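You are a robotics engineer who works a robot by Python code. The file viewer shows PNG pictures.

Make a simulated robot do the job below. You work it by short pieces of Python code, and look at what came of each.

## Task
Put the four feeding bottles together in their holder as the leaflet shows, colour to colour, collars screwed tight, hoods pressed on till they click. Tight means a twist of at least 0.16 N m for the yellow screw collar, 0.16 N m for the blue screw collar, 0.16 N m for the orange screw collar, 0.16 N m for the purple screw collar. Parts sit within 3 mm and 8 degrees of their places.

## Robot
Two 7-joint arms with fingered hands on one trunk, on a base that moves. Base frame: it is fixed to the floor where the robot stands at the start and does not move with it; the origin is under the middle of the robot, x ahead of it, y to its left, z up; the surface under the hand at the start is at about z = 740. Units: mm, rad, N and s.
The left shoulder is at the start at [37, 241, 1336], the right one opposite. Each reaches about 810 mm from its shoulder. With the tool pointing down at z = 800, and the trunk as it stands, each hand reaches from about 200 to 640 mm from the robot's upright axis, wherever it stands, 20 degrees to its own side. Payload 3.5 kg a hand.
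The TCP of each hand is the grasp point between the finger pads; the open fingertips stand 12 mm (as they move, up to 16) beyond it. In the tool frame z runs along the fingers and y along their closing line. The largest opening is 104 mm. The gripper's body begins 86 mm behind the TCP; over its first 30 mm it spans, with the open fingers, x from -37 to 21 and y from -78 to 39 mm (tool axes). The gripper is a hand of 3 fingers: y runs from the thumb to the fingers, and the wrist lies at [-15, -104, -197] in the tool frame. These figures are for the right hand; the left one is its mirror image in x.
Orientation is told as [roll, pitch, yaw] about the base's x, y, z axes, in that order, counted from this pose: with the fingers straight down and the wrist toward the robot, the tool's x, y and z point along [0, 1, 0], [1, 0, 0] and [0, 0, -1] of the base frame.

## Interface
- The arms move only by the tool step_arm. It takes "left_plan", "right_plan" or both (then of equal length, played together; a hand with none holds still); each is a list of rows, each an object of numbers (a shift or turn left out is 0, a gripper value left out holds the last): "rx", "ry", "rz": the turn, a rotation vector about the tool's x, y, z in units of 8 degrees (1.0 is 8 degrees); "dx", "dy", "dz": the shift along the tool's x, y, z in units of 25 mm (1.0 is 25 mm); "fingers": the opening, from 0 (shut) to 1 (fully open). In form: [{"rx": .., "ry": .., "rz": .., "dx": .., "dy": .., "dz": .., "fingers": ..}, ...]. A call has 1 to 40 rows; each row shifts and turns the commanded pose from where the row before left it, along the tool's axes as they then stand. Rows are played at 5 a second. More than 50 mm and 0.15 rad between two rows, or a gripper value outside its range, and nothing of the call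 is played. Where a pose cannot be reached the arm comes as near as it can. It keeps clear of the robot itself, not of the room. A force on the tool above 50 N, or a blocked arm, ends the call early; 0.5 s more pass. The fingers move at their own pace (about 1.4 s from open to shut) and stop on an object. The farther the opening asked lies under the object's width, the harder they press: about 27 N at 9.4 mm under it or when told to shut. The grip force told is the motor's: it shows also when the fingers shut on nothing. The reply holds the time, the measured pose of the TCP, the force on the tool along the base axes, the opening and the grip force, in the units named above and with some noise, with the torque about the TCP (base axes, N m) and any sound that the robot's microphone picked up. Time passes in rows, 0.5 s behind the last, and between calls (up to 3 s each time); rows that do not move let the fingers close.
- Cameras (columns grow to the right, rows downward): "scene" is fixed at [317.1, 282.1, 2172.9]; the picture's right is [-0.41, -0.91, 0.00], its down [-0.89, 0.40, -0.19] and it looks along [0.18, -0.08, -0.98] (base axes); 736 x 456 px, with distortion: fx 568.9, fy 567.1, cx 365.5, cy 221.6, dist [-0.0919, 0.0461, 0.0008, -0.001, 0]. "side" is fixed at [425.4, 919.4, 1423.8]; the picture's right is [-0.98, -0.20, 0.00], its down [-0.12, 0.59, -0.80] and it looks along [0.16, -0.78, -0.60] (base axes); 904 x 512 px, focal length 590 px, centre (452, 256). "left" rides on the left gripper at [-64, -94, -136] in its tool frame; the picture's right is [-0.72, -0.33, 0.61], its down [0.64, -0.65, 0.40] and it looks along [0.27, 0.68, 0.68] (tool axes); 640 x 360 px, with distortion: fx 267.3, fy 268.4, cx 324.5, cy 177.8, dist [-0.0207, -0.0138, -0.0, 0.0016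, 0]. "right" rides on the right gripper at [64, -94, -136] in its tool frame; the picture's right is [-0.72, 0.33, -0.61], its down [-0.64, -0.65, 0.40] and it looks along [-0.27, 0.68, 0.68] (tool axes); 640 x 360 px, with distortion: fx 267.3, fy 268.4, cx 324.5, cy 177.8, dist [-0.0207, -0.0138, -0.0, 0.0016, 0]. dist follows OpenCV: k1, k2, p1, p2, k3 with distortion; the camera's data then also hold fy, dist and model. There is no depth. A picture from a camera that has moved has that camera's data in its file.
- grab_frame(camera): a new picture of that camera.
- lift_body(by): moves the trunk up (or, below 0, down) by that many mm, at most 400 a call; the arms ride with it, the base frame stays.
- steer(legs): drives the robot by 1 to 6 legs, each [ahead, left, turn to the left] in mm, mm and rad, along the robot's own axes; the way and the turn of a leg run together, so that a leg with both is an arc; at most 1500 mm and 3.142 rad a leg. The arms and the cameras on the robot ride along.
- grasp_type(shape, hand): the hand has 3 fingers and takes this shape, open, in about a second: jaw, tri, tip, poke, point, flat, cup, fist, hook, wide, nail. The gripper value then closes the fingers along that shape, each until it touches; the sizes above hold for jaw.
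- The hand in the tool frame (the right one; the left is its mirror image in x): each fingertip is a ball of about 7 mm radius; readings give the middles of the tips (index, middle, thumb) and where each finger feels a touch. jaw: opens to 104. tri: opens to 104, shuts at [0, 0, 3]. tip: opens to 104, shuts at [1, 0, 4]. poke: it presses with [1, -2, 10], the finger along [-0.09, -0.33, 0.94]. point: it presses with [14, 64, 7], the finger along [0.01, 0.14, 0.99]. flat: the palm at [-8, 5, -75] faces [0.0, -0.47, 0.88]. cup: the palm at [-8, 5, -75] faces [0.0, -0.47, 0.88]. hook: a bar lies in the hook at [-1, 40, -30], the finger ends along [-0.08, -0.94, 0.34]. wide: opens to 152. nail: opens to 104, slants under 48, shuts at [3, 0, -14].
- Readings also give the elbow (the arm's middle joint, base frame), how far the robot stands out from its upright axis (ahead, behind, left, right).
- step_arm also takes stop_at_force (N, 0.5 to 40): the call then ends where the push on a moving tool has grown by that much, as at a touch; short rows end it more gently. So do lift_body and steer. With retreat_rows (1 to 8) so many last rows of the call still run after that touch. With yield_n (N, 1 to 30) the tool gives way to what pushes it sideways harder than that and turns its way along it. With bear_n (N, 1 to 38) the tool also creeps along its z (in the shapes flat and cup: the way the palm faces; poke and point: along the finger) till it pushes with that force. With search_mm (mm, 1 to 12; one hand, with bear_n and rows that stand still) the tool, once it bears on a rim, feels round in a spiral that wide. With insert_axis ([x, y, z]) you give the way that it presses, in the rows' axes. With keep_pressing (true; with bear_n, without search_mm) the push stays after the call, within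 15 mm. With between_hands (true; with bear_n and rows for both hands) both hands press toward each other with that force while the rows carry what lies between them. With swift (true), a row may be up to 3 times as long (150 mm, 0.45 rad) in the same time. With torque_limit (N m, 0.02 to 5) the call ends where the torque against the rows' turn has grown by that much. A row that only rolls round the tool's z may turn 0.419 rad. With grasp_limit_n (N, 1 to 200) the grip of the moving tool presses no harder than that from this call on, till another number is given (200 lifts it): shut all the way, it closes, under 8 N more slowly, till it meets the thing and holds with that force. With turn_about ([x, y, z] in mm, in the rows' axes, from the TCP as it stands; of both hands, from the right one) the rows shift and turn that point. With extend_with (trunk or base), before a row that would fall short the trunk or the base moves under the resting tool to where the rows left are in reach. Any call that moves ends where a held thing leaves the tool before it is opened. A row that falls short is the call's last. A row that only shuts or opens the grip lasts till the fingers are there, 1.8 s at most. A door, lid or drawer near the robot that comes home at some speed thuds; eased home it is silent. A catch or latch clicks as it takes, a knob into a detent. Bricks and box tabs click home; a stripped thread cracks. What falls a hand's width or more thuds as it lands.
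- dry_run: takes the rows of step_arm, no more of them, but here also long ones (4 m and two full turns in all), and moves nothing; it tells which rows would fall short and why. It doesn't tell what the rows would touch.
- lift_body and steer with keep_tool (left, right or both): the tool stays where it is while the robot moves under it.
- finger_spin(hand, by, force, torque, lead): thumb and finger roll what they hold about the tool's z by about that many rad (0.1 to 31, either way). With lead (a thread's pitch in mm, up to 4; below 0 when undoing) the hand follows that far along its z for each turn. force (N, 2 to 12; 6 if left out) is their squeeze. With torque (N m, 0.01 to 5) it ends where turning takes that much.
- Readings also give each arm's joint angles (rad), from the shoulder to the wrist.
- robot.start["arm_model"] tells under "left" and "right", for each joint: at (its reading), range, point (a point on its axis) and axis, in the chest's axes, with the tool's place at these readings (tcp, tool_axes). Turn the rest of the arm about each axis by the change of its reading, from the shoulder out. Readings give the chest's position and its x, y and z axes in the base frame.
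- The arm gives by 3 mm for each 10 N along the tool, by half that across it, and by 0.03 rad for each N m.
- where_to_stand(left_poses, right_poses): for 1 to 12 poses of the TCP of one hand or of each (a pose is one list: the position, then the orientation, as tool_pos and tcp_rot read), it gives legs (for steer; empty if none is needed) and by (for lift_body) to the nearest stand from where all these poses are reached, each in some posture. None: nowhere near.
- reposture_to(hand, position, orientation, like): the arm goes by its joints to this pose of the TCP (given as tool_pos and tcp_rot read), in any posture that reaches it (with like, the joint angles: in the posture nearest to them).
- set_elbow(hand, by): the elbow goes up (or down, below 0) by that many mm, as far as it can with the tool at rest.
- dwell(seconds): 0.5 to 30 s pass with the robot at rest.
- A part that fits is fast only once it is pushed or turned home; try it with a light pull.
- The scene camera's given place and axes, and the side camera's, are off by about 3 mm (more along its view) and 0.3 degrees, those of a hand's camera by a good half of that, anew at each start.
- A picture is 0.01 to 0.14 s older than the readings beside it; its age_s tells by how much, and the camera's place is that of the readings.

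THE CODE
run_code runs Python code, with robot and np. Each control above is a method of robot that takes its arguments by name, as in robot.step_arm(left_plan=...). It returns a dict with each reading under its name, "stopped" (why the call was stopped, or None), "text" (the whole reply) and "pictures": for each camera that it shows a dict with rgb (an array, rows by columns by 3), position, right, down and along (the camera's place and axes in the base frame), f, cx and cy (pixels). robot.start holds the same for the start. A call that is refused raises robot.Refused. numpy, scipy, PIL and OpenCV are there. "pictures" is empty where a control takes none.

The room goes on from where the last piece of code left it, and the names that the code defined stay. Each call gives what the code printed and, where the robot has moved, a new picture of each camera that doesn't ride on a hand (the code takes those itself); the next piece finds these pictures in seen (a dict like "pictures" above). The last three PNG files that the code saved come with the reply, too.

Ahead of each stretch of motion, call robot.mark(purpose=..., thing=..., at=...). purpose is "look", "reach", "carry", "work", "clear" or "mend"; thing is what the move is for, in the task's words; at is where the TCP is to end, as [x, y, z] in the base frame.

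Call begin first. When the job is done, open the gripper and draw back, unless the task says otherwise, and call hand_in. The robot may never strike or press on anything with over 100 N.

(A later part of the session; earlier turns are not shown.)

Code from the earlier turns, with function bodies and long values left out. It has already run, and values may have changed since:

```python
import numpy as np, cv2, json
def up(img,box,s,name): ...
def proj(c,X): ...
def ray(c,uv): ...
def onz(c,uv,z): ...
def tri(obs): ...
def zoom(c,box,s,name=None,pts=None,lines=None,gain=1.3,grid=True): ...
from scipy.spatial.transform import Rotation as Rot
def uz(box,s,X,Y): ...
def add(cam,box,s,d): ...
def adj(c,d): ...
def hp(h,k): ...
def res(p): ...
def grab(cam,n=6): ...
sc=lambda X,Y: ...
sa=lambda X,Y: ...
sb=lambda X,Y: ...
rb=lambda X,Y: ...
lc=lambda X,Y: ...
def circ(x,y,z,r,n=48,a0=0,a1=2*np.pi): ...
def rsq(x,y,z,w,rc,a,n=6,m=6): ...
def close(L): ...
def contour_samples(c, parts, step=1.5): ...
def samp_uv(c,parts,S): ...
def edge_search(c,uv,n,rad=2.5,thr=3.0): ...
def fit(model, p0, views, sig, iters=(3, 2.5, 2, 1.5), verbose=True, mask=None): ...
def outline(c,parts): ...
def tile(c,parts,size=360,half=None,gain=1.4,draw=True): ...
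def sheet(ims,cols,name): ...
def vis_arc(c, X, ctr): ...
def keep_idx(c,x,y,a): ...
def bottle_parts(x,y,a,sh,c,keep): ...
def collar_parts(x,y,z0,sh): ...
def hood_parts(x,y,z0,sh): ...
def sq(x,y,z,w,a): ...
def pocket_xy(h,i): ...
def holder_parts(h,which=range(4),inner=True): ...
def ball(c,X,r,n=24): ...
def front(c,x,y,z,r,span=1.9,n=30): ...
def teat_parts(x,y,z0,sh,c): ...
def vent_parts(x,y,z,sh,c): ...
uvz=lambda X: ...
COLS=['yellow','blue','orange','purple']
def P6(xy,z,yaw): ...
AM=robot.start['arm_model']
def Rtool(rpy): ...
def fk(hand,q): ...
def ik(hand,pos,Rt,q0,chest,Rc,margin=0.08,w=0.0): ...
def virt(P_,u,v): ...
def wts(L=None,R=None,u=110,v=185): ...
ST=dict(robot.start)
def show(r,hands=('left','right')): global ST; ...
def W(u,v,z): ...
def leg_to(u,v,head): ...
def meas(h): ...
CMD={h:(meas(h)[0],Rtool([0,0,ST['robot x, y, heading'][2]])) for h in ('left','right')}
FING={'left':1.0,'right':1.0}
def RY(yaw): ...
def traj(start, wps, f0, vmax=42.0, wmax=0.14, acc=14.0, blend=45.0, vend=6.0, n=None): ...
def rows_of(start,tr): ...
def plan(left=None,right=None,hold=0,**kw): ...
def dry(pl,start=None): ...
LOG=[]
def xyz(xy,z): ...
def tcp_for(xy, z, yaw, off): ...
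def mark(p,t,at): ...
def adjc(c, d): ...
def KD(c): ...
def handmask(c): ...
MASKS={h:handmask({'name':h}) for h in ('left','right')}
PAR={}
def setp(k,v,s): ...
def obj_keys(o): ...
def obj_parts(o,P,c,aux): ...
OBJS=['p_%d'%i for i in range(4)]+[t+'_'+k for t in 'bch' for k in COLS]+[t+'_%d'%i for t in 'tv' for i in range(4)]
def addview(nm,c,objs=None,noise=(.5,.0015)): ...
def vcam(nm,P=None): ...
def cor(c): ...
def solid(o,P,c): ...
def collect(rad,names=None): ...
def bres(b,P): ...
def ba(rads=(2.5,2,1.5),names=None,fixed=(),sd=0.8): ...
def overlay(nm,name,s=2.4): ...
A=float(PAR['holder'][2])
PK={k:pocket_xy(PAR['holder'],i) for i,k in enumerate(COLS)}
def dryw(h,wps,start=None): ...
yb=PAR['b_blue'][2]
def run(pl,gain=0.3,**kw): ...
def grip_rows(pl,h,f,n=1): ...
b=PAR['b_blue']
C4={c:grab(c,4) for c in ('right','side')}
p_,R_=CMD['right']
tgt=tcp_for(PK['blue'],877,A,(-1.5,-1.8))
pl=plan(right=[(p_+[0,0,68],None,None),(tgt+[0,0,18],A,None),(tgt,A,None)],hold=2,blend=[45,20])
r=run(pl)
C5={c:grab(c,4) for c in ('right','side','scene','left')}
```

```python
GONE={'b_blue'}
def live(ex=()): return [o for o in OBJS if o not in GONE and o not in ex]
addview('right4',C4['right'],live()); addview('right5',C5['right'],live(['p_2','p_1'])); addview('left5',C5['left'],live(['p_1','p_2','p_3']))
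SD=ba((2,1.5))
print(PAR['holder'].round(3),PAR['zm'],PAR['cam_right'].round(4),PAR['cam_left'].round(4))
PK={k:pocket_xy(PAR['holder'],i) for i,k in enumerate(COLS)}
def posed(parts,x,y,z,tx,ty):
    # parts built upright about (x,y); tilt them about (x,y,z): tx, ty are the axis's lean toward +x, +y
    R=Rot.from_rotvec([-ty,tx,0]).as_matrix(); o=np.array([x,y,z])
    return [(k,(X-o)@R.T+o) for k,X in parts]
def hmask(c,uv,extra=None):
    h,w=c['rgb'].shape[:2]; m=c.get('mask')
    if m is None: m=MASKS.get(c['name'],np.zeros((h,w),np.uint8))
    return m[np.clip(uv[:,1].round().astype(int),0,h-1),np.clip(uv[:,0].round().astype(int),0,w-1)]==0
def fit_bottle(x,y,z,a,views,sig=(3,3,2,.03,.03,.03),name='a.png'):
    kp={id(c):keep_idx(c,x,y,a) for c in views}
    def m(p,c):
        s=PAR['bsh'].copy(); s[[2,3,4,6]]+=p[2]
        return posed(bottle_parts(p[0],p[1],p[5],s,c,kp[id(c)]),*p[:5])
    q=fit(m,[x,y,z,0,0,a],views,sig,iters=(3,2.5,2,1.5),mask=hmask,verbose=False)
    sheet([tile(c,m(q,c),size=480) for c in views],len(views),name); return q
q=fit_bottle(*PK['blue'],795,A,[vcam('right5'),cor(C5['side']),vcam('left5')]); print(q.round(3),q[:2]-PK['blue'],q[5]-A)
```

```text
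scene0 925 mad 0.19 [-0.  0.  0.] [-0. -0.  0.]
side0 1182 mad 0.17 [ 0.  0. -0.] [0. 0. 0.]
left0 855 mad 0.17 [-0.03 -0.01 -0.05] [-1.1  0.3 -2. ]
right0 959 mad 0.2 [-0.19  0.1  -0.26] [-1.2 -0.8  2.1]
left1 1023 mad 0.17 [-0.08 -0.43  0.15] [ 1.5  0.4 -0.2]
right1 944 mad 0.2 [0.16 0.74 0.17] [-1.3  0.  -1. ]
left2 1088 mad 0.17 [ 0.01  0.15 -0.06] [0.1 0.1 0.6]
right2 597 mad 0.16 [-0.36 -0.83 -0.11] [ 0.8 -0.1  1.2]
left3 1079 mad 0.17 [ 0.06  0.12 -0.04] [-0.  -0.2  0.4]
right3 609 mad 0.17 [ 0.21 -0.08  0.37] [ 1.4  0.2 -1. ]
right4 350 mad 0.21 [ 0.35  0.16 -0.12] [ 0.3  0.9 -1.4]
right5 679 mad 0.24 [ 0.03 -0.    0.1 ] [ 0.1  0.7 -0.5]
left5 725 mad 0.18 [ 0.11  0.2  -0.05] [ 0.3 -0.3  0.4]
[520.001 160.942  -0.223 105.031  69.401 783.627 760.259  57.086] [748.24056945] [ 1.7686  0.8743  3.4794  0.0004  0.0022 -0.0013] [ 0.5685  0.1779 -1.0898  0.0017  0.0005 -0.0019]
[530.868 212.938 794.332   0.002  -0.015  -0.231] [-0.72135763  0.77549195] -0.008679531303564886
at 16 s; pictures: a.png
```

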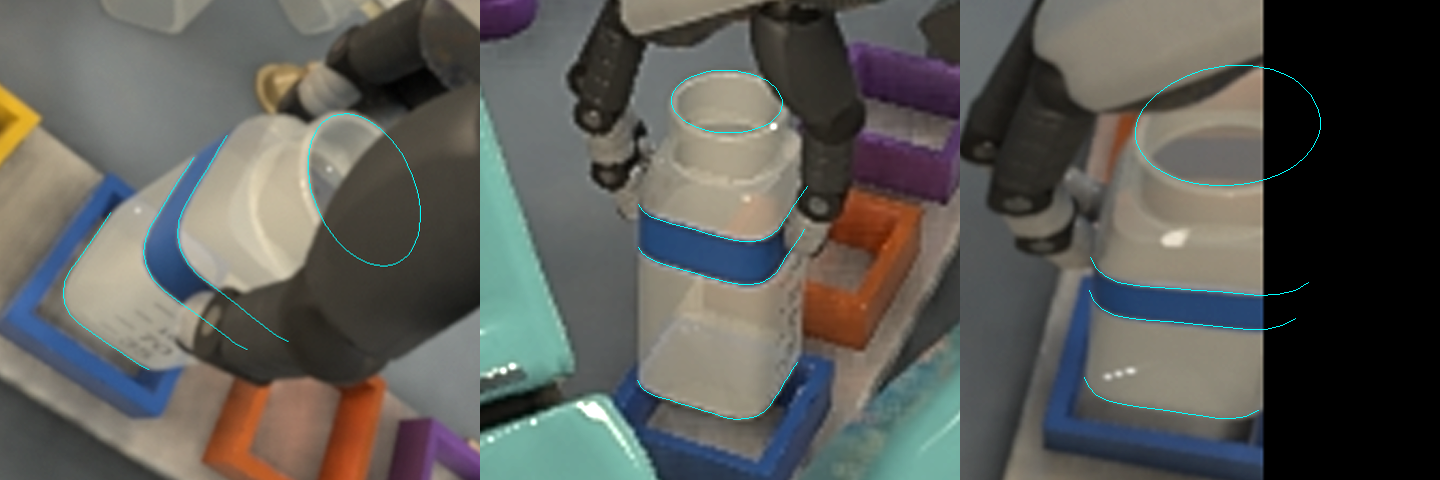

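```python
def objR(tx,ty,yaw=0): return Rot.from_rotvec([-ty,tx,0]).as_matrix()@Rot.from_rotvec([0,0,yaw]).as_matrix()
def carry_to(h,op,oR,tp,tR):
    # tool pose that takes the held thing from pose (op,oR) to (tp,tR)
    p,R=CMD[h]; D=tR@oR.T; return np.array(tp)+D@(p-np.array(op)),D@R
ZF=PAR['holder'][6]
p1,R1=carry_to('right',q[:3],objR(q[3]*.7,q[4]*.7,q[5]),xyz(PK['blue'],788),objR(0,0,A))
pl=plan(right=[(p1,R1,None),(p1-[0,0,788-ZF+3],R1,None)],vmax=5,acc=5,blend=2)
mark('carry','blue feeding bottle',p1-[0,0,788-ZF])
r=run(pl,stop_at_force=3); print(p1-[0,0,788-ZF])
```

```text
t=18.3 stopped=stopped in row 8 (right hand): the force on the tool changed by as much as was asked; the commanded pose now lies on the row's line, as far along as the tool got
 right: pos [534.7, 214.0, 842.1] rot [-0.008, -0.003, -0.22] F [0.2, 0.8, 1.3] T [-0.04, 0.0, 0.03] gap 44.4 grip 13.4 tips [[5.7, 27.6, 3.6], [-11.2, 27.4, 4.7], [-0.3, -34.3, 3.3]] q [1.541, -0.304, -1.682, 1.766, 0.756, -1.885, 1.983] elbow [479.1, -48.7, 1043.2]
  > right_touch: [[5.6, 23.3, 4.0], [-11.1, 22.3, 4.0], [-0.2, -28.7, 2.9]]
  > right joints allow a turn about the tool's z of: [0.349, -3.142]
  > stopped in row 8 (right hand): the force on the tool changed by as much as was asked; the commanded pose now lies on the row's line, as far along as the tool got
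  right meas-cmd [0.1 0.4 2.2] [ 0.0027 -0.0001 -0.007 ]
  CMD reset
[534.59799126 213.61912337 842.86216876]
at 18 s; pictures: scene, side
```

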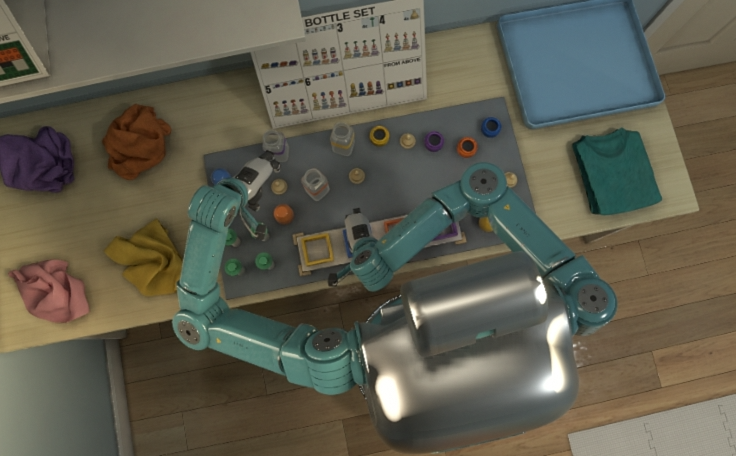

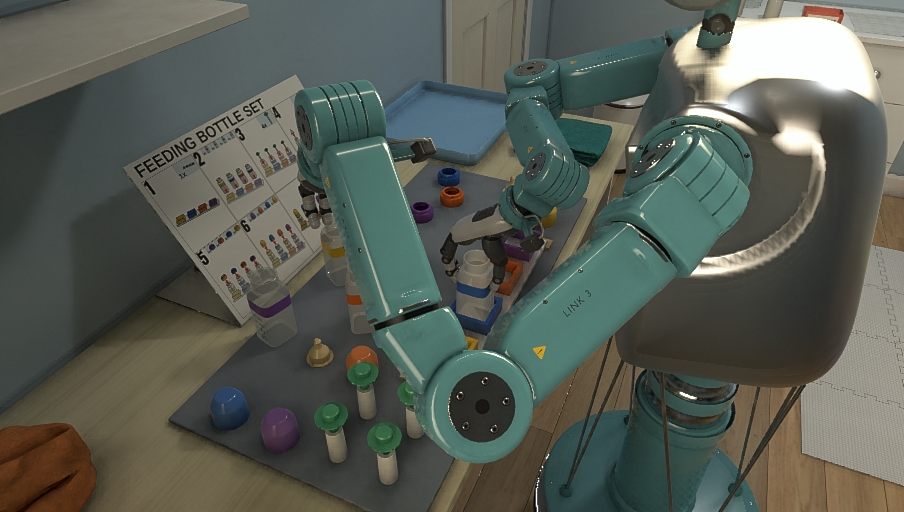

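```python
def prepend(pl,h,f,n=1):
    p,R=CMD[h]; pl[h]=[(p,R,f)]*n+pl[h]
    for o in pl:
        if o!=h: pl[o]=[(CMD[o][0],CMD[o][1],FING[o])]*n+pl[o]
    return pl
FING['right']=0.72
p_,R_=CMD['right']
pl=plan(right=[(p_+[0,0,95],None,None),(W(500,-110,935),A+1.1,0.6)],blend=35)
prepend(pl,'right',0.72); dry(pl)
mark('clear','blue feeding bottle',pl['right'][-1][0])
r=run(pl)
C6={c:grab(c,4) for c in ('right','side','scene','left')}
zoom(C6['right'],(0,0,640,360),2.2,'a.png',grid=False)
addview('right6',C6['right'],live(['p_1'])); SD=ba((2,1.5),names=['right6'],fixed=[k for k in PAR if k!='n_right6'])
q=fit_bottle(*PK['blue'],ZF,A,[vcam('right6'),cor(C6['side']),vcam('left5')|{'rgb':C6['left']['rgb'],'_f':cv2.GaussianBlur(C6['left']['rgb'].astype(np.float32),(0,0),.5)},cor(C6['scene'])],name='b.png'); print(q.round(3),q[:2]-PK['blue'],q[5]-A)
```

```text
dry 17 right hand would fall short: row 10, 11, 12, 13, 14, 15, 16, 17 (row 10: joint 4 at its end (1 is at the shoulder); short by 42.0 mm and 0.105 rad; another posture of the arm reaches the last pose; with extend_with the robot looks for a place from which the rows are in reach)
right fingertips at the last pose, as now bent (base frame): [[478.0, -193.0, 930.0], [491.0, -203.0, 930.0], [443.0, -244.0, 931.0]]
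t=21.7 stopped=None
 right: pos [504.6, 29.5, 936.2] rot [-0.004, 0.003, 0.255] F [0.5, -0.3, -0.1] T [-0.01, -0.02, 0.0] gap 65.2 grip 0.0 tips [[6.2, 39.7, 3.7], [-11.2, 41.5, 3.1], [0.4, -40.3, 2.4]] q [1.904, 0.529, -1.58, 2.51, 1.03, -1.492, 1.546] elbow [432.3, -288.5, 1147.3]
  > right hand out of reach, approached as far as the arm can: row 9 (row 9: joint 4 at its end (1 is at the shoulder); short by 6.0 mm and 0.017 rad)
  > right joints allow a turn about the tool's z of: [2.443, -4.363]
  right meas-cmd [ 41.2 247.1   1.2] [-0.0051  0.0004 -0.6225]
  CMD reset
right6 814 mad 0.19 [-0.63  1.02 -0.72] [-0.9 -0.6 -0.5]
[531.246 213.015 760.291   0.004  -0.005  -0.209] [-0.34347782  0.85230318] 0.013376878456002966
at 22 s; pictures: scene, side, a.png, b.png
```

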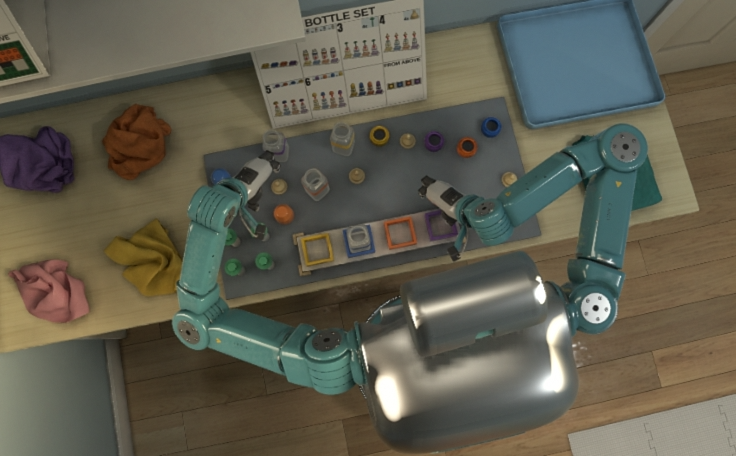

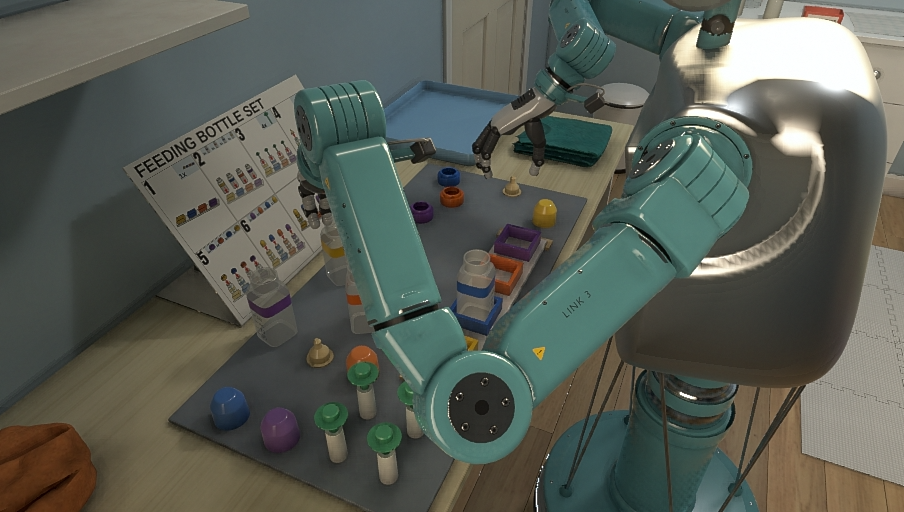

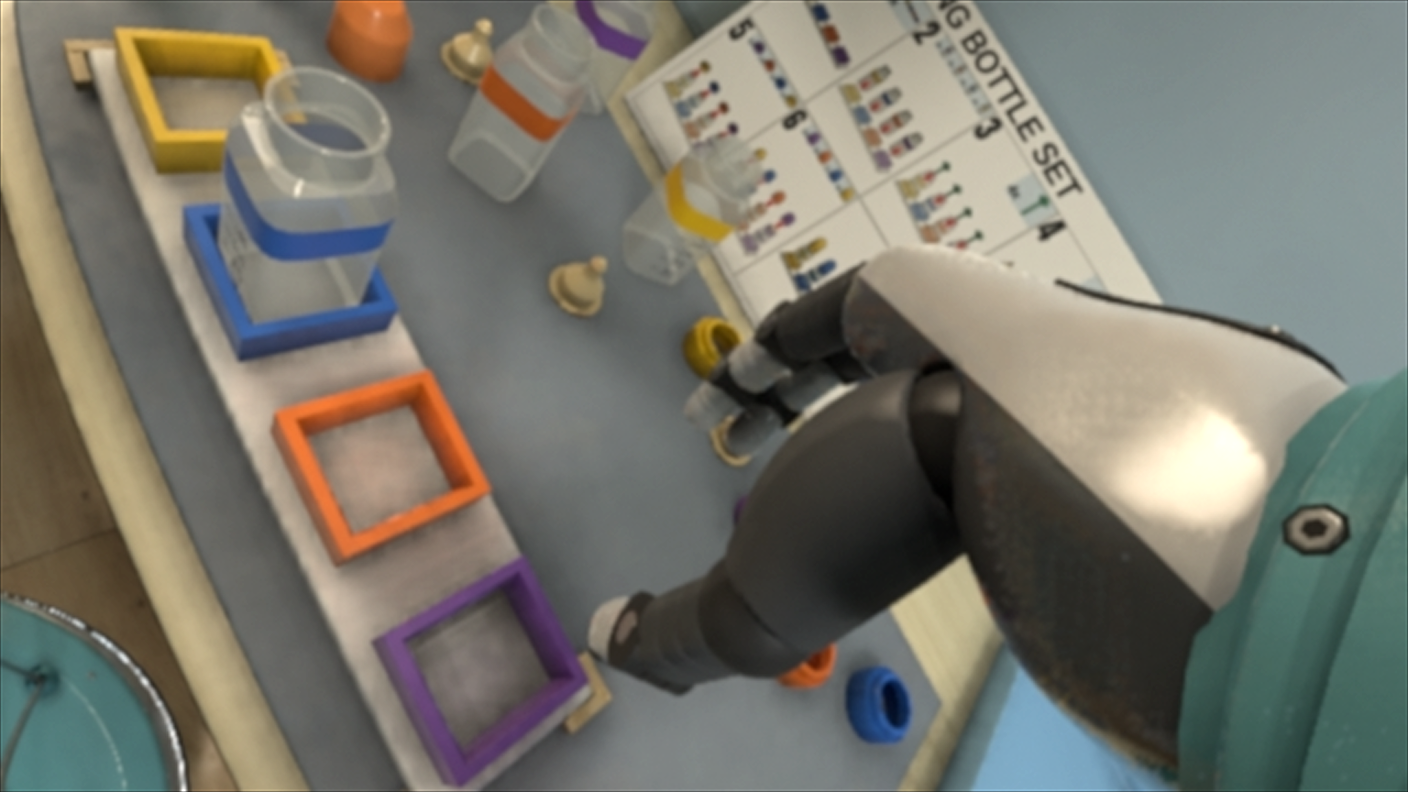

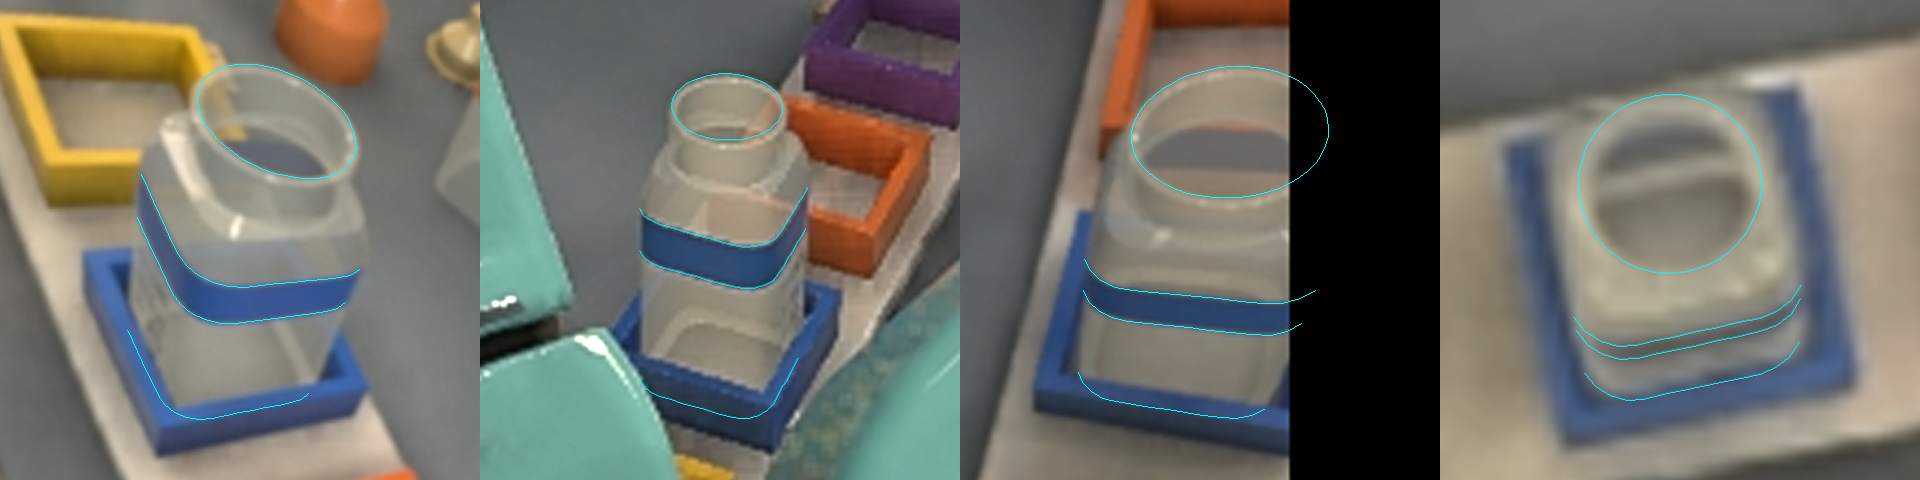

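```python
BP={'blue':q.copy()}
def ok(pl,start=None):
    r=robot.dry_run(**{h+'_plan':rows_of((start or CMD)[h],t) for h,t in pl.items()})
    good=r['text'].startswith('every row is in reach')
    if not good: print('DRY:',r['text'].split('\n')[0])
    return good
def go(pl,purpose,thing,at=None,**kw):
    assert ok(pl)
    mark(purpose,thing,at if at is not None else list(pl.values())[0][-1][0]); return run(pl,**kw)
FING['right']=0.62
pl=plan(right=[(W(570,60,930),A+0.55,None),(W(575,-90,915),A+0.7,0.55)],blend=60)
b=PAR['b_orange']; yo=b[2]-np.pi/2
dryw('left',[(xyz(b,915),yo),(xyz(b,830),yo),(xyz(b,895),yo),(xyz(PK['orange'],895),A-np.pi/2),(xyz(PK['orange'],842),A-np.pi/2),(xyz(PK['orange'],930),A-np.pi/2)])
r=go(pl,'clear','blue feeding bottle')
dryw('left',[(xyz(b,915),yo),(xyz(b,830),yo),(xyz(b,895),yo),(xyz(PK['orange'],895),A-np.pi/2),(xyz(PK['orange'],842),A-np.pi/2),(xyz(PK['orange'],930),A-np.pi/2)])
print(ST['left_elbow'],uvz(np.array(ST['left_elbow'])))
```

```text
every row is in reach
t=24.1 stopped=None
 right: pos [542.5, -214.8, 914.8] rot [-0.004, -0.003, 0.477] F [0.5, 0.2, 0.0] T [-0.01, -0.01, -0.02] gap 58.4 grip 0.1 tips [[5.8, 35.6, 3.8], [-11.9, 35.4, 3.6], [-0.3, -36.9, 2.7]] q [1.808, 1.395, -1.604, 2.213, 1.473, -0.918, 0.154] elbow [206.9, -408.3, 1112.1]
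  > right joints allow a turn about the tool's z of: [2.443, -3.316]
  right meas-cmd [ 1.5 -0.1 -0.2] [-0.0022 -0.0045 -0.0005]
every row is in reach
[476.4, 583.3, 1005.8] [ 336.   674.  1005.8]
at 24 s; pictures: scene, side
```

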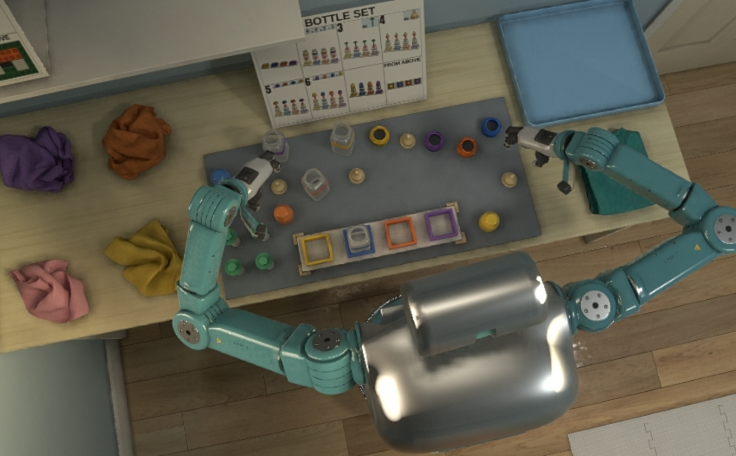

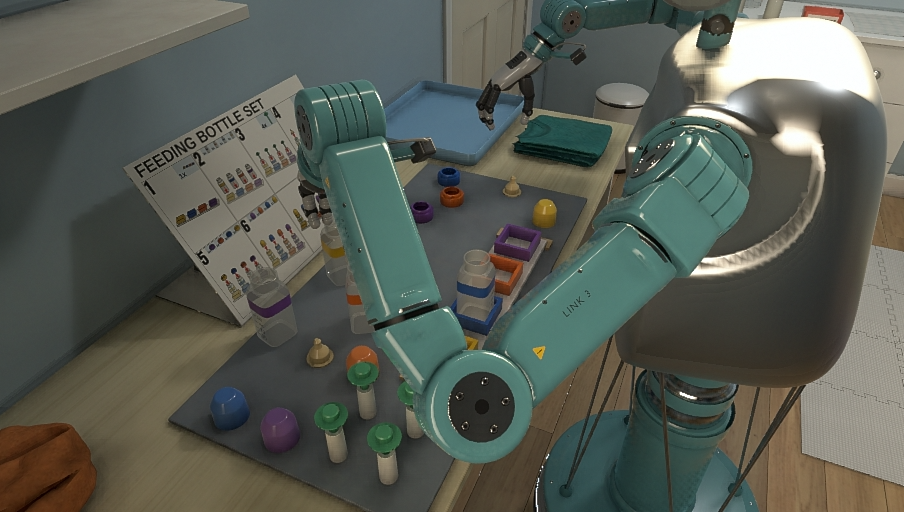

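```python
def chest(): return np.array(ST['chest position'],float),np.array(ST['chest axes'],float).T
def simarm(h,tr,q0=None,ch=None):
    cp,Rc=ch or chest(); q=np.array(q0 if q0 is not None else ST[h+'_joint angles'],float); rg=np.array(AM[h]['range']); out=[]
    for p_,R_,f in tr:
        pl_=Rc.T@(p_-cp); Rl=Rc.T@R_
        for it in range(12):
            p,R,pts,axs=fk(h,q); e=np.r_[(pl_-p)/300,Rot.from_matrix(Rl@R.T).as_rotvec()]
            J=np.vstack([np.cross(axs,p-pts).T/300,axs.T]); act=np.ones(7,bool)
            for _ in range(3):
                Ja=J*act; dq=Ja.T@np.linalg.solve(Ja@Ja.T+1e-4*np.eye(6),e)
                hit=((q<=rg[:,0]+1e-6)&(dq<0))|((q>=rg[:,1]-1e-6)&(dq>0))
                if not (hit&act).any(): break
                act&=~hit
            q=np.clip(q+dq*min(1,0.15/(np.abs(dq).max()+1e-9)),rg[:,0],rg[:,1])
            if np.linalg.norm(e)<1e-3: break
        out.append((q.copy(),pts@Rc.T+cp,np.linalg.norm(e)*300))
    return out
def hand_spheres(h,gap):
    s=1 if h=='right' else -1; g=gap/2+7
    L=[('tip',(6*s,g,4),7.5),('tip',(-11*s,g,4),7.5),('tip',(0,-g,3),7.5)]
    for x in (10,-14): L+=[('fing',(x*s,g+8,-12),9),('fing',(x*s,max(g+14,38),-35),11),('fing',(x*s,36+g*.1,-60),12)]
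    L+=[('thumb',(0,-g-5,-14),9),('thumb',(0,-g*.7-20,-36),12),('thumb',(0,-g*.4-30,-60),18),('palm',(-6*s,15,-88),26),('palm',(-8*s,-25,-112),32),('palm',(-12*s,-62,-145),46),('cam',(66*s,-100,-142),24),('cam',(35*s,-85,-160),15)]
    return L
def obstacles():
    O=[]; zm=PAR['zm'][0]
    for o in OBJS:
        if o[0]=='p': q=PK[COLS[int(o[2])]]; O.append((o,q,44,784)); continue
        if o[0]=='v': O.append((o+'s',PAR[o],12,805))
        if o in GONE: continue
        O+= {'b':[(o,PAR[o][:2],33,zm+102),(o,PAR[o][:2],21,zm+124)],'c':[(o,PAR[o],26,zm+28)],'h':[(o,PAR[o],25,zm+46)],'t':[(o,PAR[o],21,zm+14),(o,PAR[o],8,zm+43)],'v':[(o,PAR[o],21,839)]}[o[0]]
    for k,lv in LEVEL.items():
        if lv: O.append(('A_'+k,PK[k],33,862)); O+=[('A_'+k,PK[k],r_,z_) for r_,z_ in {1:[(21,884)],2:[(21,895)],3:[(21,898),(8,930)],4:[(26,893),(8,930)],5:[(26,935)]}[lv]]
    return O
LEVEL={k:0 for k in COLS}; LEVEL['blue']=1
def clear(pl,held=None,ignore=(),q0=None,top=6,ch=None):
    O=[o for o in obstacles() if o[0] not in ignore]
    for h,tr in pl.items():
        sim=simarm(h,tr,q0,ch); best={}
        dense=[]
        for i,(t,s_) in enumerate(zip(tr,sim)):
            if i: dense.append((i,((t[0]+tr[i-1][0])/2,t[1],t[2]),s_))
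            dense.append((i,t,s_))
        for i,(p_,R_,f),(q,pts,err) in dense:
            gap=held[2] if held else 104*(f if f else 0.5)
            Sp=[(n,p_+R_@np.array(c_),r_) for n,c_,r_ in hand_spheres(h,gap)]
            wr=p_+R_@np.array([-15 if h=='right' else 15,-104,-197]); Sp+=[('wrist',wr,52),('elbow',pts[3],55)]+[('fore',pts[3]*(1-t)+wr*t,48) for t in (.2,.4,.6,.8)]+[('upper',pts[3]*(1-t)+pts[1]*t,52) for t in (.25,.5)]
            for o,c_,r_,zt in O:
                for n,X,rs in Sp:
                    dr=np.linalg.norm(X[:2]-c_)-r_; dz=X[2]-zt; d=(np.hypot(max(dr,0),max(dz,0)) if max(dr,dz)>0 else max(dr,dz))-rs
                    if d<best.get((n,o),(1e9,))[0]: best[(n,o)]=(d,i)
                if held:
                    dr=np.linalg.norm(p_[:2]-c_)-r_-held[0]; dz=p_[2]-held[1]-zt; d=np.hypot(max(dr,0),max(dz,0)) if max(dr,dz)>0 else max(dr,dz)
                    if d<best.get(('held',o),(1e9,))[0]: best[('held',o)]=(d,i)
        print(h,'rows',len(tr),'ikerr',round(max(s_[2] for s_ in sim),1),'end q',sim[-1][0].round(2),'elbow',sim[-1][1][3].round(0),'min elbow z',round(min(s_[1][3][2] for s_ in sim)))
        print('   ',[(k[0],k[1],int(v[0]),v[1]) for k,v in sorted(best.items(),key=lambda kv:kv[1][0])[:top]])
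    return sim[-1][0]
# check the predictor against the last descent of the right arm
t0=(np.array([637.3,2.8,930.8]),RY(.044)); tr=traj(t0,[([635.4,3.7,829.9],.033)],.7)
s_=simarm('right',tr,[1.457,0.417,-1.168,2.046,0.796,-1.696,1.119])[-1]; print(s_[0].round(3),s_[1][3].round(0))
b=PAR['b_orange']; yo=b[2]-np.pi/2; g_=tcp_for(b,830,yo,(1.5,-1.8))
pl=plan(left=[(g_+[0,0,100],yo,0.74),(g_,yo,None)],blend=40,vmax=36)
qe=clear(pl,ignore=['b_orange'])
tg=tcp_for(PK['orange'],877,A-np.pi/2,(1.5,-1.8))
tr=traj((g_,RY(yo)),[(g_+[0,0,72],None),(W(585,255,902),A-1.3),(tg+[0,0,20],A-np.pi/2),(tg,None)],0,blend=[45,60,20])
qe=clear({'left':tr},held=(33,82,52),ignore=['b_orange'],q0=qe)
```

```text
[ 1.278  0.453 -1.311  2.007  0.57  -1.519  1.153] [ 415. -266.  982.]
left rows 9 ikerr 0.2 end q [ 0.76  0.72 -0.41  1.86  1.2  -1.41 -0.42] elbow [480. 519. 926.] min elbow z 926
    [('fing', 'b_yellow', 32, 8), ('tip', 'h_orange', 43, 8), ('tip', 'b_yellow', 47, 6), ('thumb', 'h_orange', 51, 8), ('tip', 't_1', 57, 8), ('fing', 't_1', 59, 8)]
left rows 11 ikerr 0.2 end q [ 0.89  0.43 -0.74  2.28  1.21 -1.64 -0.2 ] elbow [510. 428. 906.] min elbow z 906
    [('held', 'p_2', 11, 10), ('elbow', 'v_1', 24, 10), ('held', 'p_3', 28, 10), ('held', 't_1', 29, 4), ('held', 'p_1', 31, 10), ('tip', 'A_blue', 35, 10)]
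at 24 s; pictures: none, as the robot has not moved
```

```python
mark('reach','orange feeding bottle',g_)
r=robot.set_elbow(hand='left',by=130); show(r,['left'])
pl=plan(left=[(g_+[0,0,100],yo,0.74),(g_,yo,None)],blend=40,vmax=36)
qe=clear(pl,ignore=['b_orange'])
qe=clear({'left':tr+[(tg-[0,0,35],tr[-1][1],0)]},held=(33,82,52),ignore=['b_orange','p_2'],q0=qe)
pl['left'].append(pl['left'][-1]); grip_rows(pl,'left',0.0)
r=go(pl,'reach','orange feeding bottle',grasp_limit_n=14)
c=grab('left',4); zoom(c,(0,0,640,360),2.2,'a.png',grid=False); addview('left7',c,live(['b_orange','p_1']))
```

```text
t=26.5 stopped=None
 left: pos [687.2, 359.2, 999.6] rot [0.006, 0.0, -0.822] F [-0.2, -0.1, 0.9] T [-0.01, 0.01, -0.02] gap 81.2 grip 0.1 tips [[-6.0, 47.1, 4.7], [11.3, 46.8, 4.4], [-0.4, -47.1, 2.5]] q [1.96, 1.417, -1.471, 2.058, 1.686, -1.157, 0.059] elbow [432.6, 634.5, 1130.2]
left rows 9 ikerr 0.2 end q [ 1.61  1.07 -1.65  1.85  1.61 -0.75 -0.3 ] elbow [ 515.  571. 1084.] min elbow z 1084
    [('fing', 'b_yellow', 32, 8), ('tip', 'h_orange', 43, 8), ('tip', 'b_yellow', 47, 6), ('thumb', 'h_orange', 51, 8), ('tip', 't_1', 57, 8), ('fing', 't_1', 59, 8)]
left rows 12 ikerr 0.2 end q [ 1.64  0.72 -1.71  2.26  1.36 -0.81 -0.02] elbow [ 573.  483. 1077.] min elbow z 1077
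    [('thumb', 'A_blue', 22, 11), ('held', 'p_3', 26, 11), ('held', 't_1', 29, 4), ('held', 'p_1', 29, 11), ('tip', 'A_blue', 33, 11), ('held', 'A_blue', 35, 7)]
t=30.5 stopped=None
 left: pos [704.1, 250.3, 830.6] rot [-0.002, 0.001, -1.223] F [0.0, 0.1, 0.5] T [0.02, -0.03, 0.01] gap 45.2 grip 14.1 tips [[-6.1, 25.1, 4.1], [10.8, 26.4, 4.7], [0.4, -36.3, 2.8]] q [1.656, 1.068, -1.686, 1.859, 1.623, -0.745, -0.288] elbow [516.7, 570.3, 1086.9]
  > left_mean force: [-0.11, 0.26, 0.12]
  > left_touch: [[-6.0, 21.1, 4.0], [10.5, 21.0, 4.0], [0.2, -30.0, 3.6]]
  > right_mean force: [0.17, 0.09, 0.1]
  > left joints allow a turn about the tool's z of: [2.793, -2.967]
  left meas-cmd [ 0.5 -0.4  0.6] [0.0003 0.0022 0.0028]
at 30 s; pictures: scene, side, a.png
```

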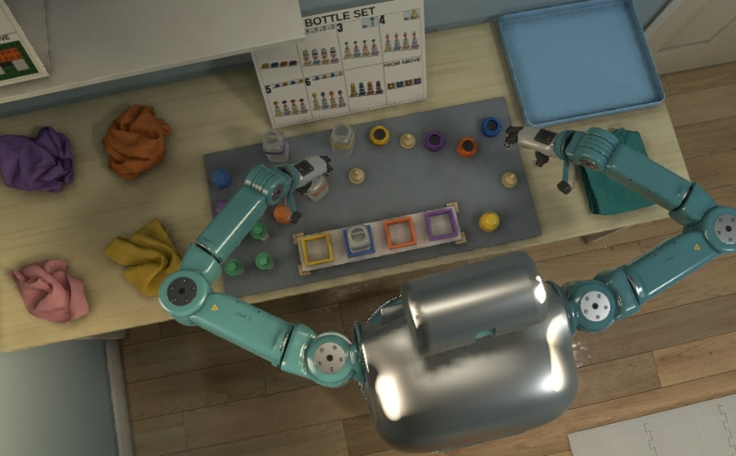

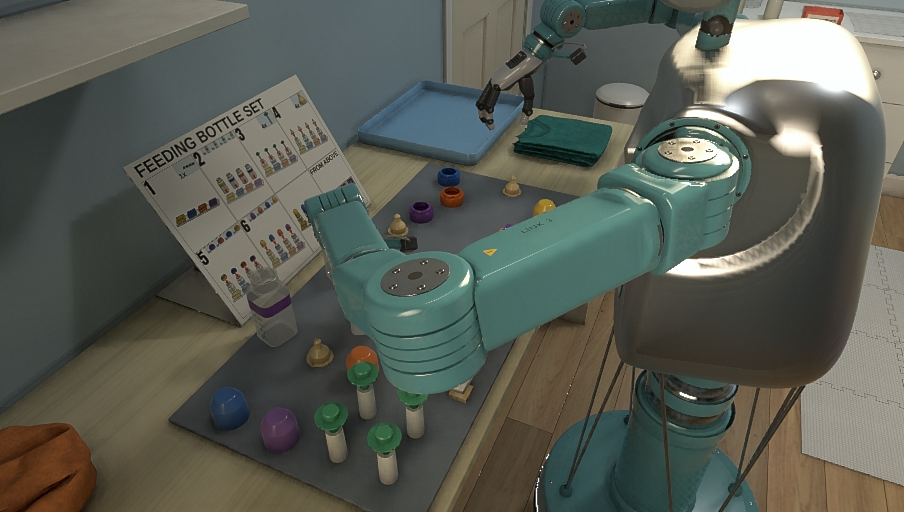

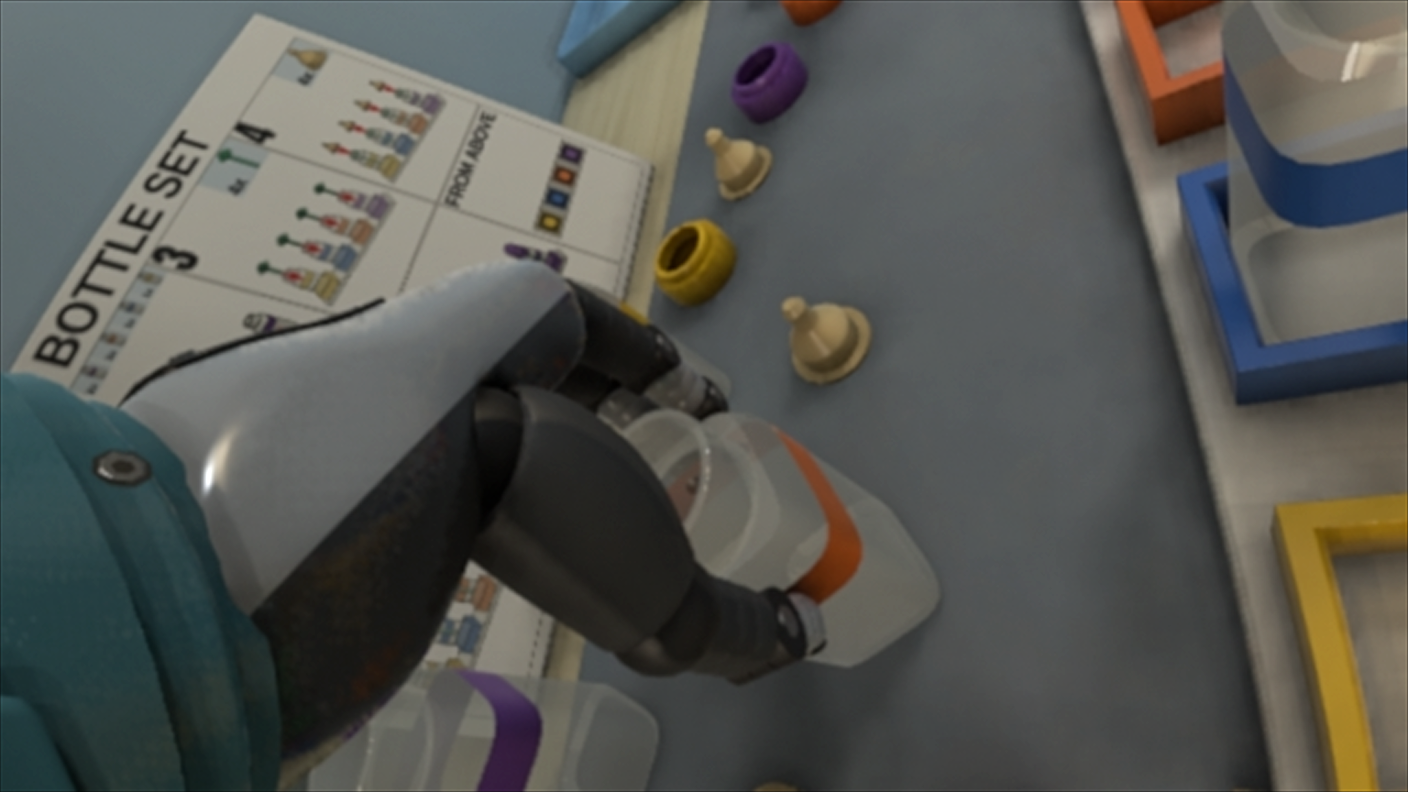

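```python
GONE.add('b_orange')
def solo(nm): ba((2.5,1.5),names=[nm],fixed=[k for k in PAR if k!='n_'+nm]); return vcam(nm)
c=solo('left7')
q=fit_bottle(*PAR['b_orange'][:2],PAR['zm'][0],PAR['b_orange'][2],[c],sig=(3,3,.3,.03,.03,.03),name='b.png'); print(q.round(3),q[:2]-PAR['b_orange'][:2])
p_,R_=CMD['left']; print('in tool',(R_.T@(q[:3]-p_)).round(1),(R_.T@objR(q[3],q[4])[:,2]).round(3))
tg,Rg=carry_to('left',q[:3],objR(q[3]*.7,q[4]*.7,q[5]-np.pi/2),xyz(PK['orange'],795),objR(0,0,A-np.pi/2))
pl=plan(left=[(p_+[0,0,72],None),(W(585,255,902),A-1.3),(tg+[0,0,20],Rg),(tg,None)],blend=[45,60,20],hold=2)
clear(pl,held=(33,82,52))
r=go(pl,'carry','orange feeding bottle',tg-[0,0,35])
C={c:grab(c,4) for c in ('left','scene','right')}
zoom(C['left'],(0,0,640,360),2.2,'a.png',grid=False)
addview('left8',C['left'],live(['p_2','p_1'])); c=solo('left8')
q=fit_bottle(*PK['orange'],795,A,[c],sig=(3,3,.7,.03,.03,.03),name='c.png'); print(q.round(3),q[:2]-PK['orange'],q[5]-A)
p_,R_=CMD['left']; print('in tool',(R_.T@(q[:3]-p_)).round(1),(R_.T@objR(q[3],q[4])[:,2]).round(3))
```

```text
left7 320 mad 0.25 [-0.85 -0.2  -0.68] [ 1.4 -1.3  0.8]
[703.439 255.595 748.219  -0.003  -0.002   0.367] [-0.94458613  2.67970212]
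in tool [ 1.5 -4.8 82. ] [-0.004  0.001 -1.   ]
left rows 13 ikerr 0.2 end q [ 1.75  0.71 -1.68  2.27  1.49 -0.84 -0.03] elbow [ 579.  480. 1101.] min elbow z 1091
    [('held', 'p_2', 10, 10), ('held', 'p_3', 25, 10), ('held', 't_1', 29, 4), ('held', 'p_1', 34, 10), ('held', 'A_blue', 37, 7), ('tip', 'A_blue', 37, 10)]
t=33.3 stopped=None
 left: pos [504.7, 104.2, 878.2] rot [-0.001, 0.0, -1.813] F [-0.3, -0.2, -0.1] T [0.02, -0.01, 0.01] gap 43.8 grip 14.3 tips [[-7.7, 24.7, 3.8], [10.8, 24.6, 4.3], [0.4, -36.3, 2.8]] q [1.756, 0.705, -1.689, 2.271, 1.487, -0.834, -0.031] elbow [576.8, 478.6, 1102.9]
  > left_mean force: [-0.06, -0.21, -0.15]
  > left_touch: [[-7.2, 20.8, 3.6], [10.6, 20.8, 3.8], [-0.2, -31.8, 3.1]]
  > right_mean force: [0.03, -0.1, -0.04]
  > left joints allow a turn about the tool's z of: [3.316, -0.698]
  left meas-cmd [-1.4 -1.2  1.2] [-0.0002 -0.0022  0.0011]
left8 191 mad 0.28 [ 0.05 -0.46 -0.53] [ 0.6 -0.5  0.1]
[506.781 109.276 795.08    0.019  -0.01   -0.223] [-1.63063592 -0.44545551] -0.0005393375696605696
in tool [ 0.3 -4.4 82.3] [ 0.018  0.005 -1.   ]
at 33 s; pictures: scene, side, b.png, a.png, c.png
```

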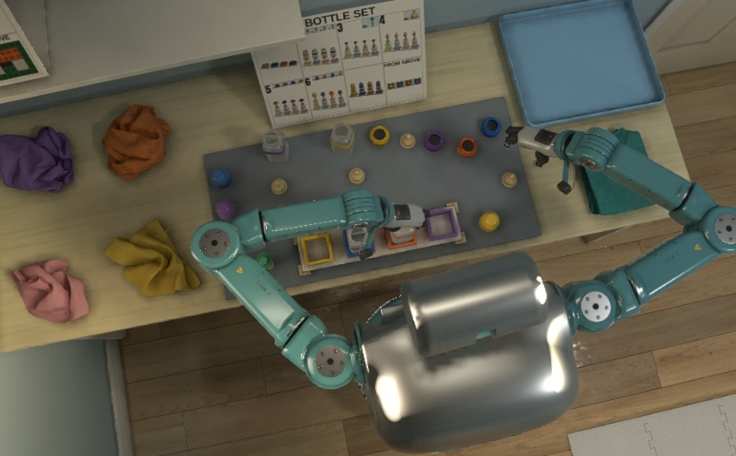

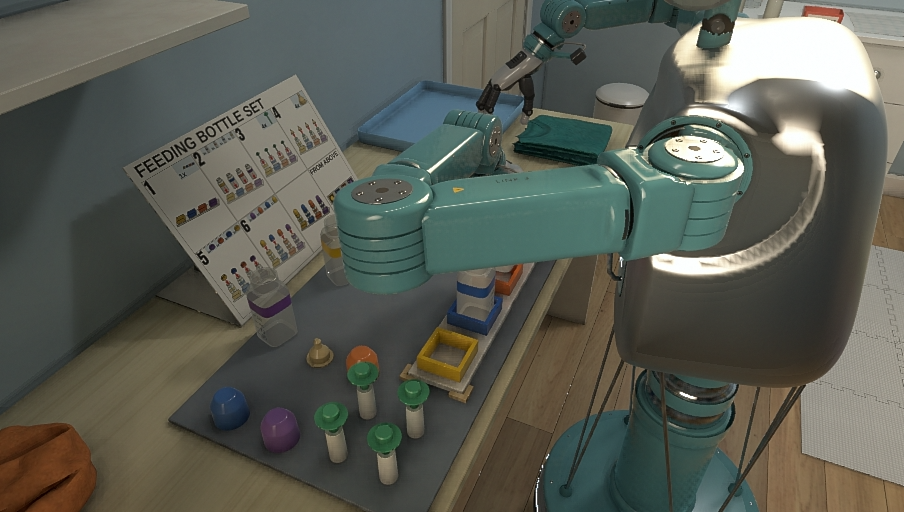

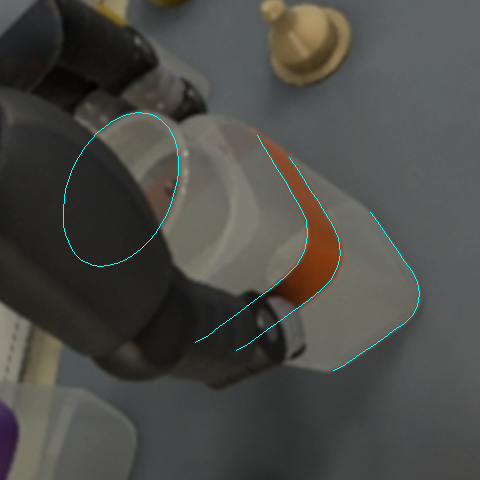

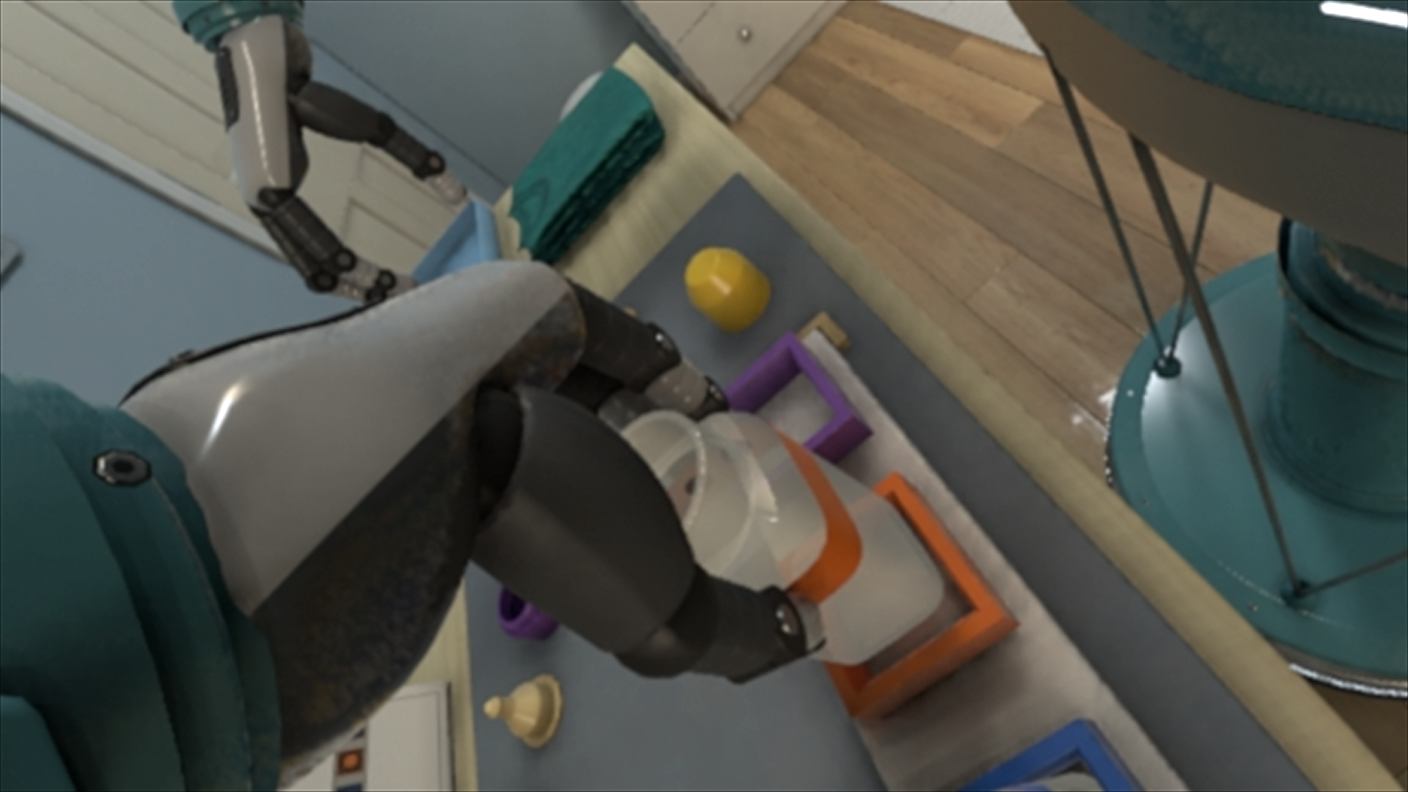

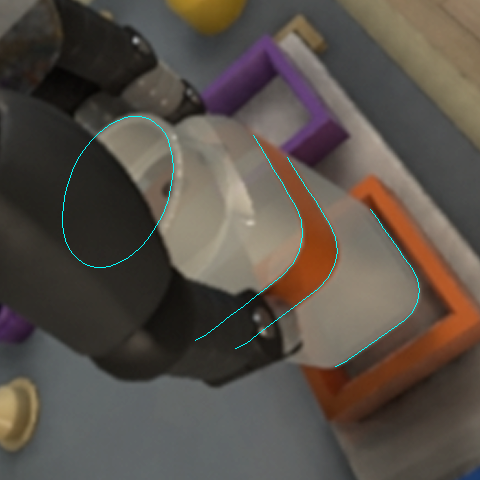

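```python
def set_bottle(h,k,q,tilt=0.4):
    p1,R1=carry_to(h,q[:3],objR(q[3]*tilt,q[4]*tilt,q[5]),xyz(PK[k],788),objR(0,0,A))
    pl=plan(**{h:[(p1,R1,None),(p1-[0,0,788-ZF+3.5],R1,None)]},vmax=5,acc=5,blend=2)
    r=go(pl,'carry',k+' feeding bottle',p1-[0,0,788-ZF],stop_at_force=3); print('expected',p1-[0,0,788-ZF]); return r
r=set_bottle('left','orange',q)
```

```text
t=35.7 stopped=stopped in row 8 (left hand): the force on the tool changed by as much as was asked; the commanded pose now lies on the row's line, as far along as the tool got
 left: pos [506.8, 104.9, 841.0] rot [0.009, -0.001, -1.816] F [-0.8, 0.7, 0.2] T [-0.02, -0.02, 0.02] gap 43.8 grip 13.4 tips [[-7.7, 24.7, 3.8], [10.8, 24.6, 4.3], [0.4, -36.3, 2.8]] q [1.674, 0.7, -1.737, 2.244, 1.374, -0.792, -0.04] elbow [578.4, 477.7, 1081.9]
  > left_touch: [[-6.7, 20.7, 3.9], [10.9, 21.2, 3.7], [0.2, -31.3, 2.6]]
  > left joints allow a turn about the tool's z of: [3.316, -0.873]
  > stopped in row 8 (left hand): the force on the tool changed by as much as was asked; the commanded pose now lies on the row's line, as far along as the tool got
  left meas-cmd [ 0.1 -0.9  2. ] [ 0.0004 -0.0034 -0.0028]
  CMD reset
expected [506.68627451 105.79906772 842.52216737]
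at 36 s; pictures: scene, side
```

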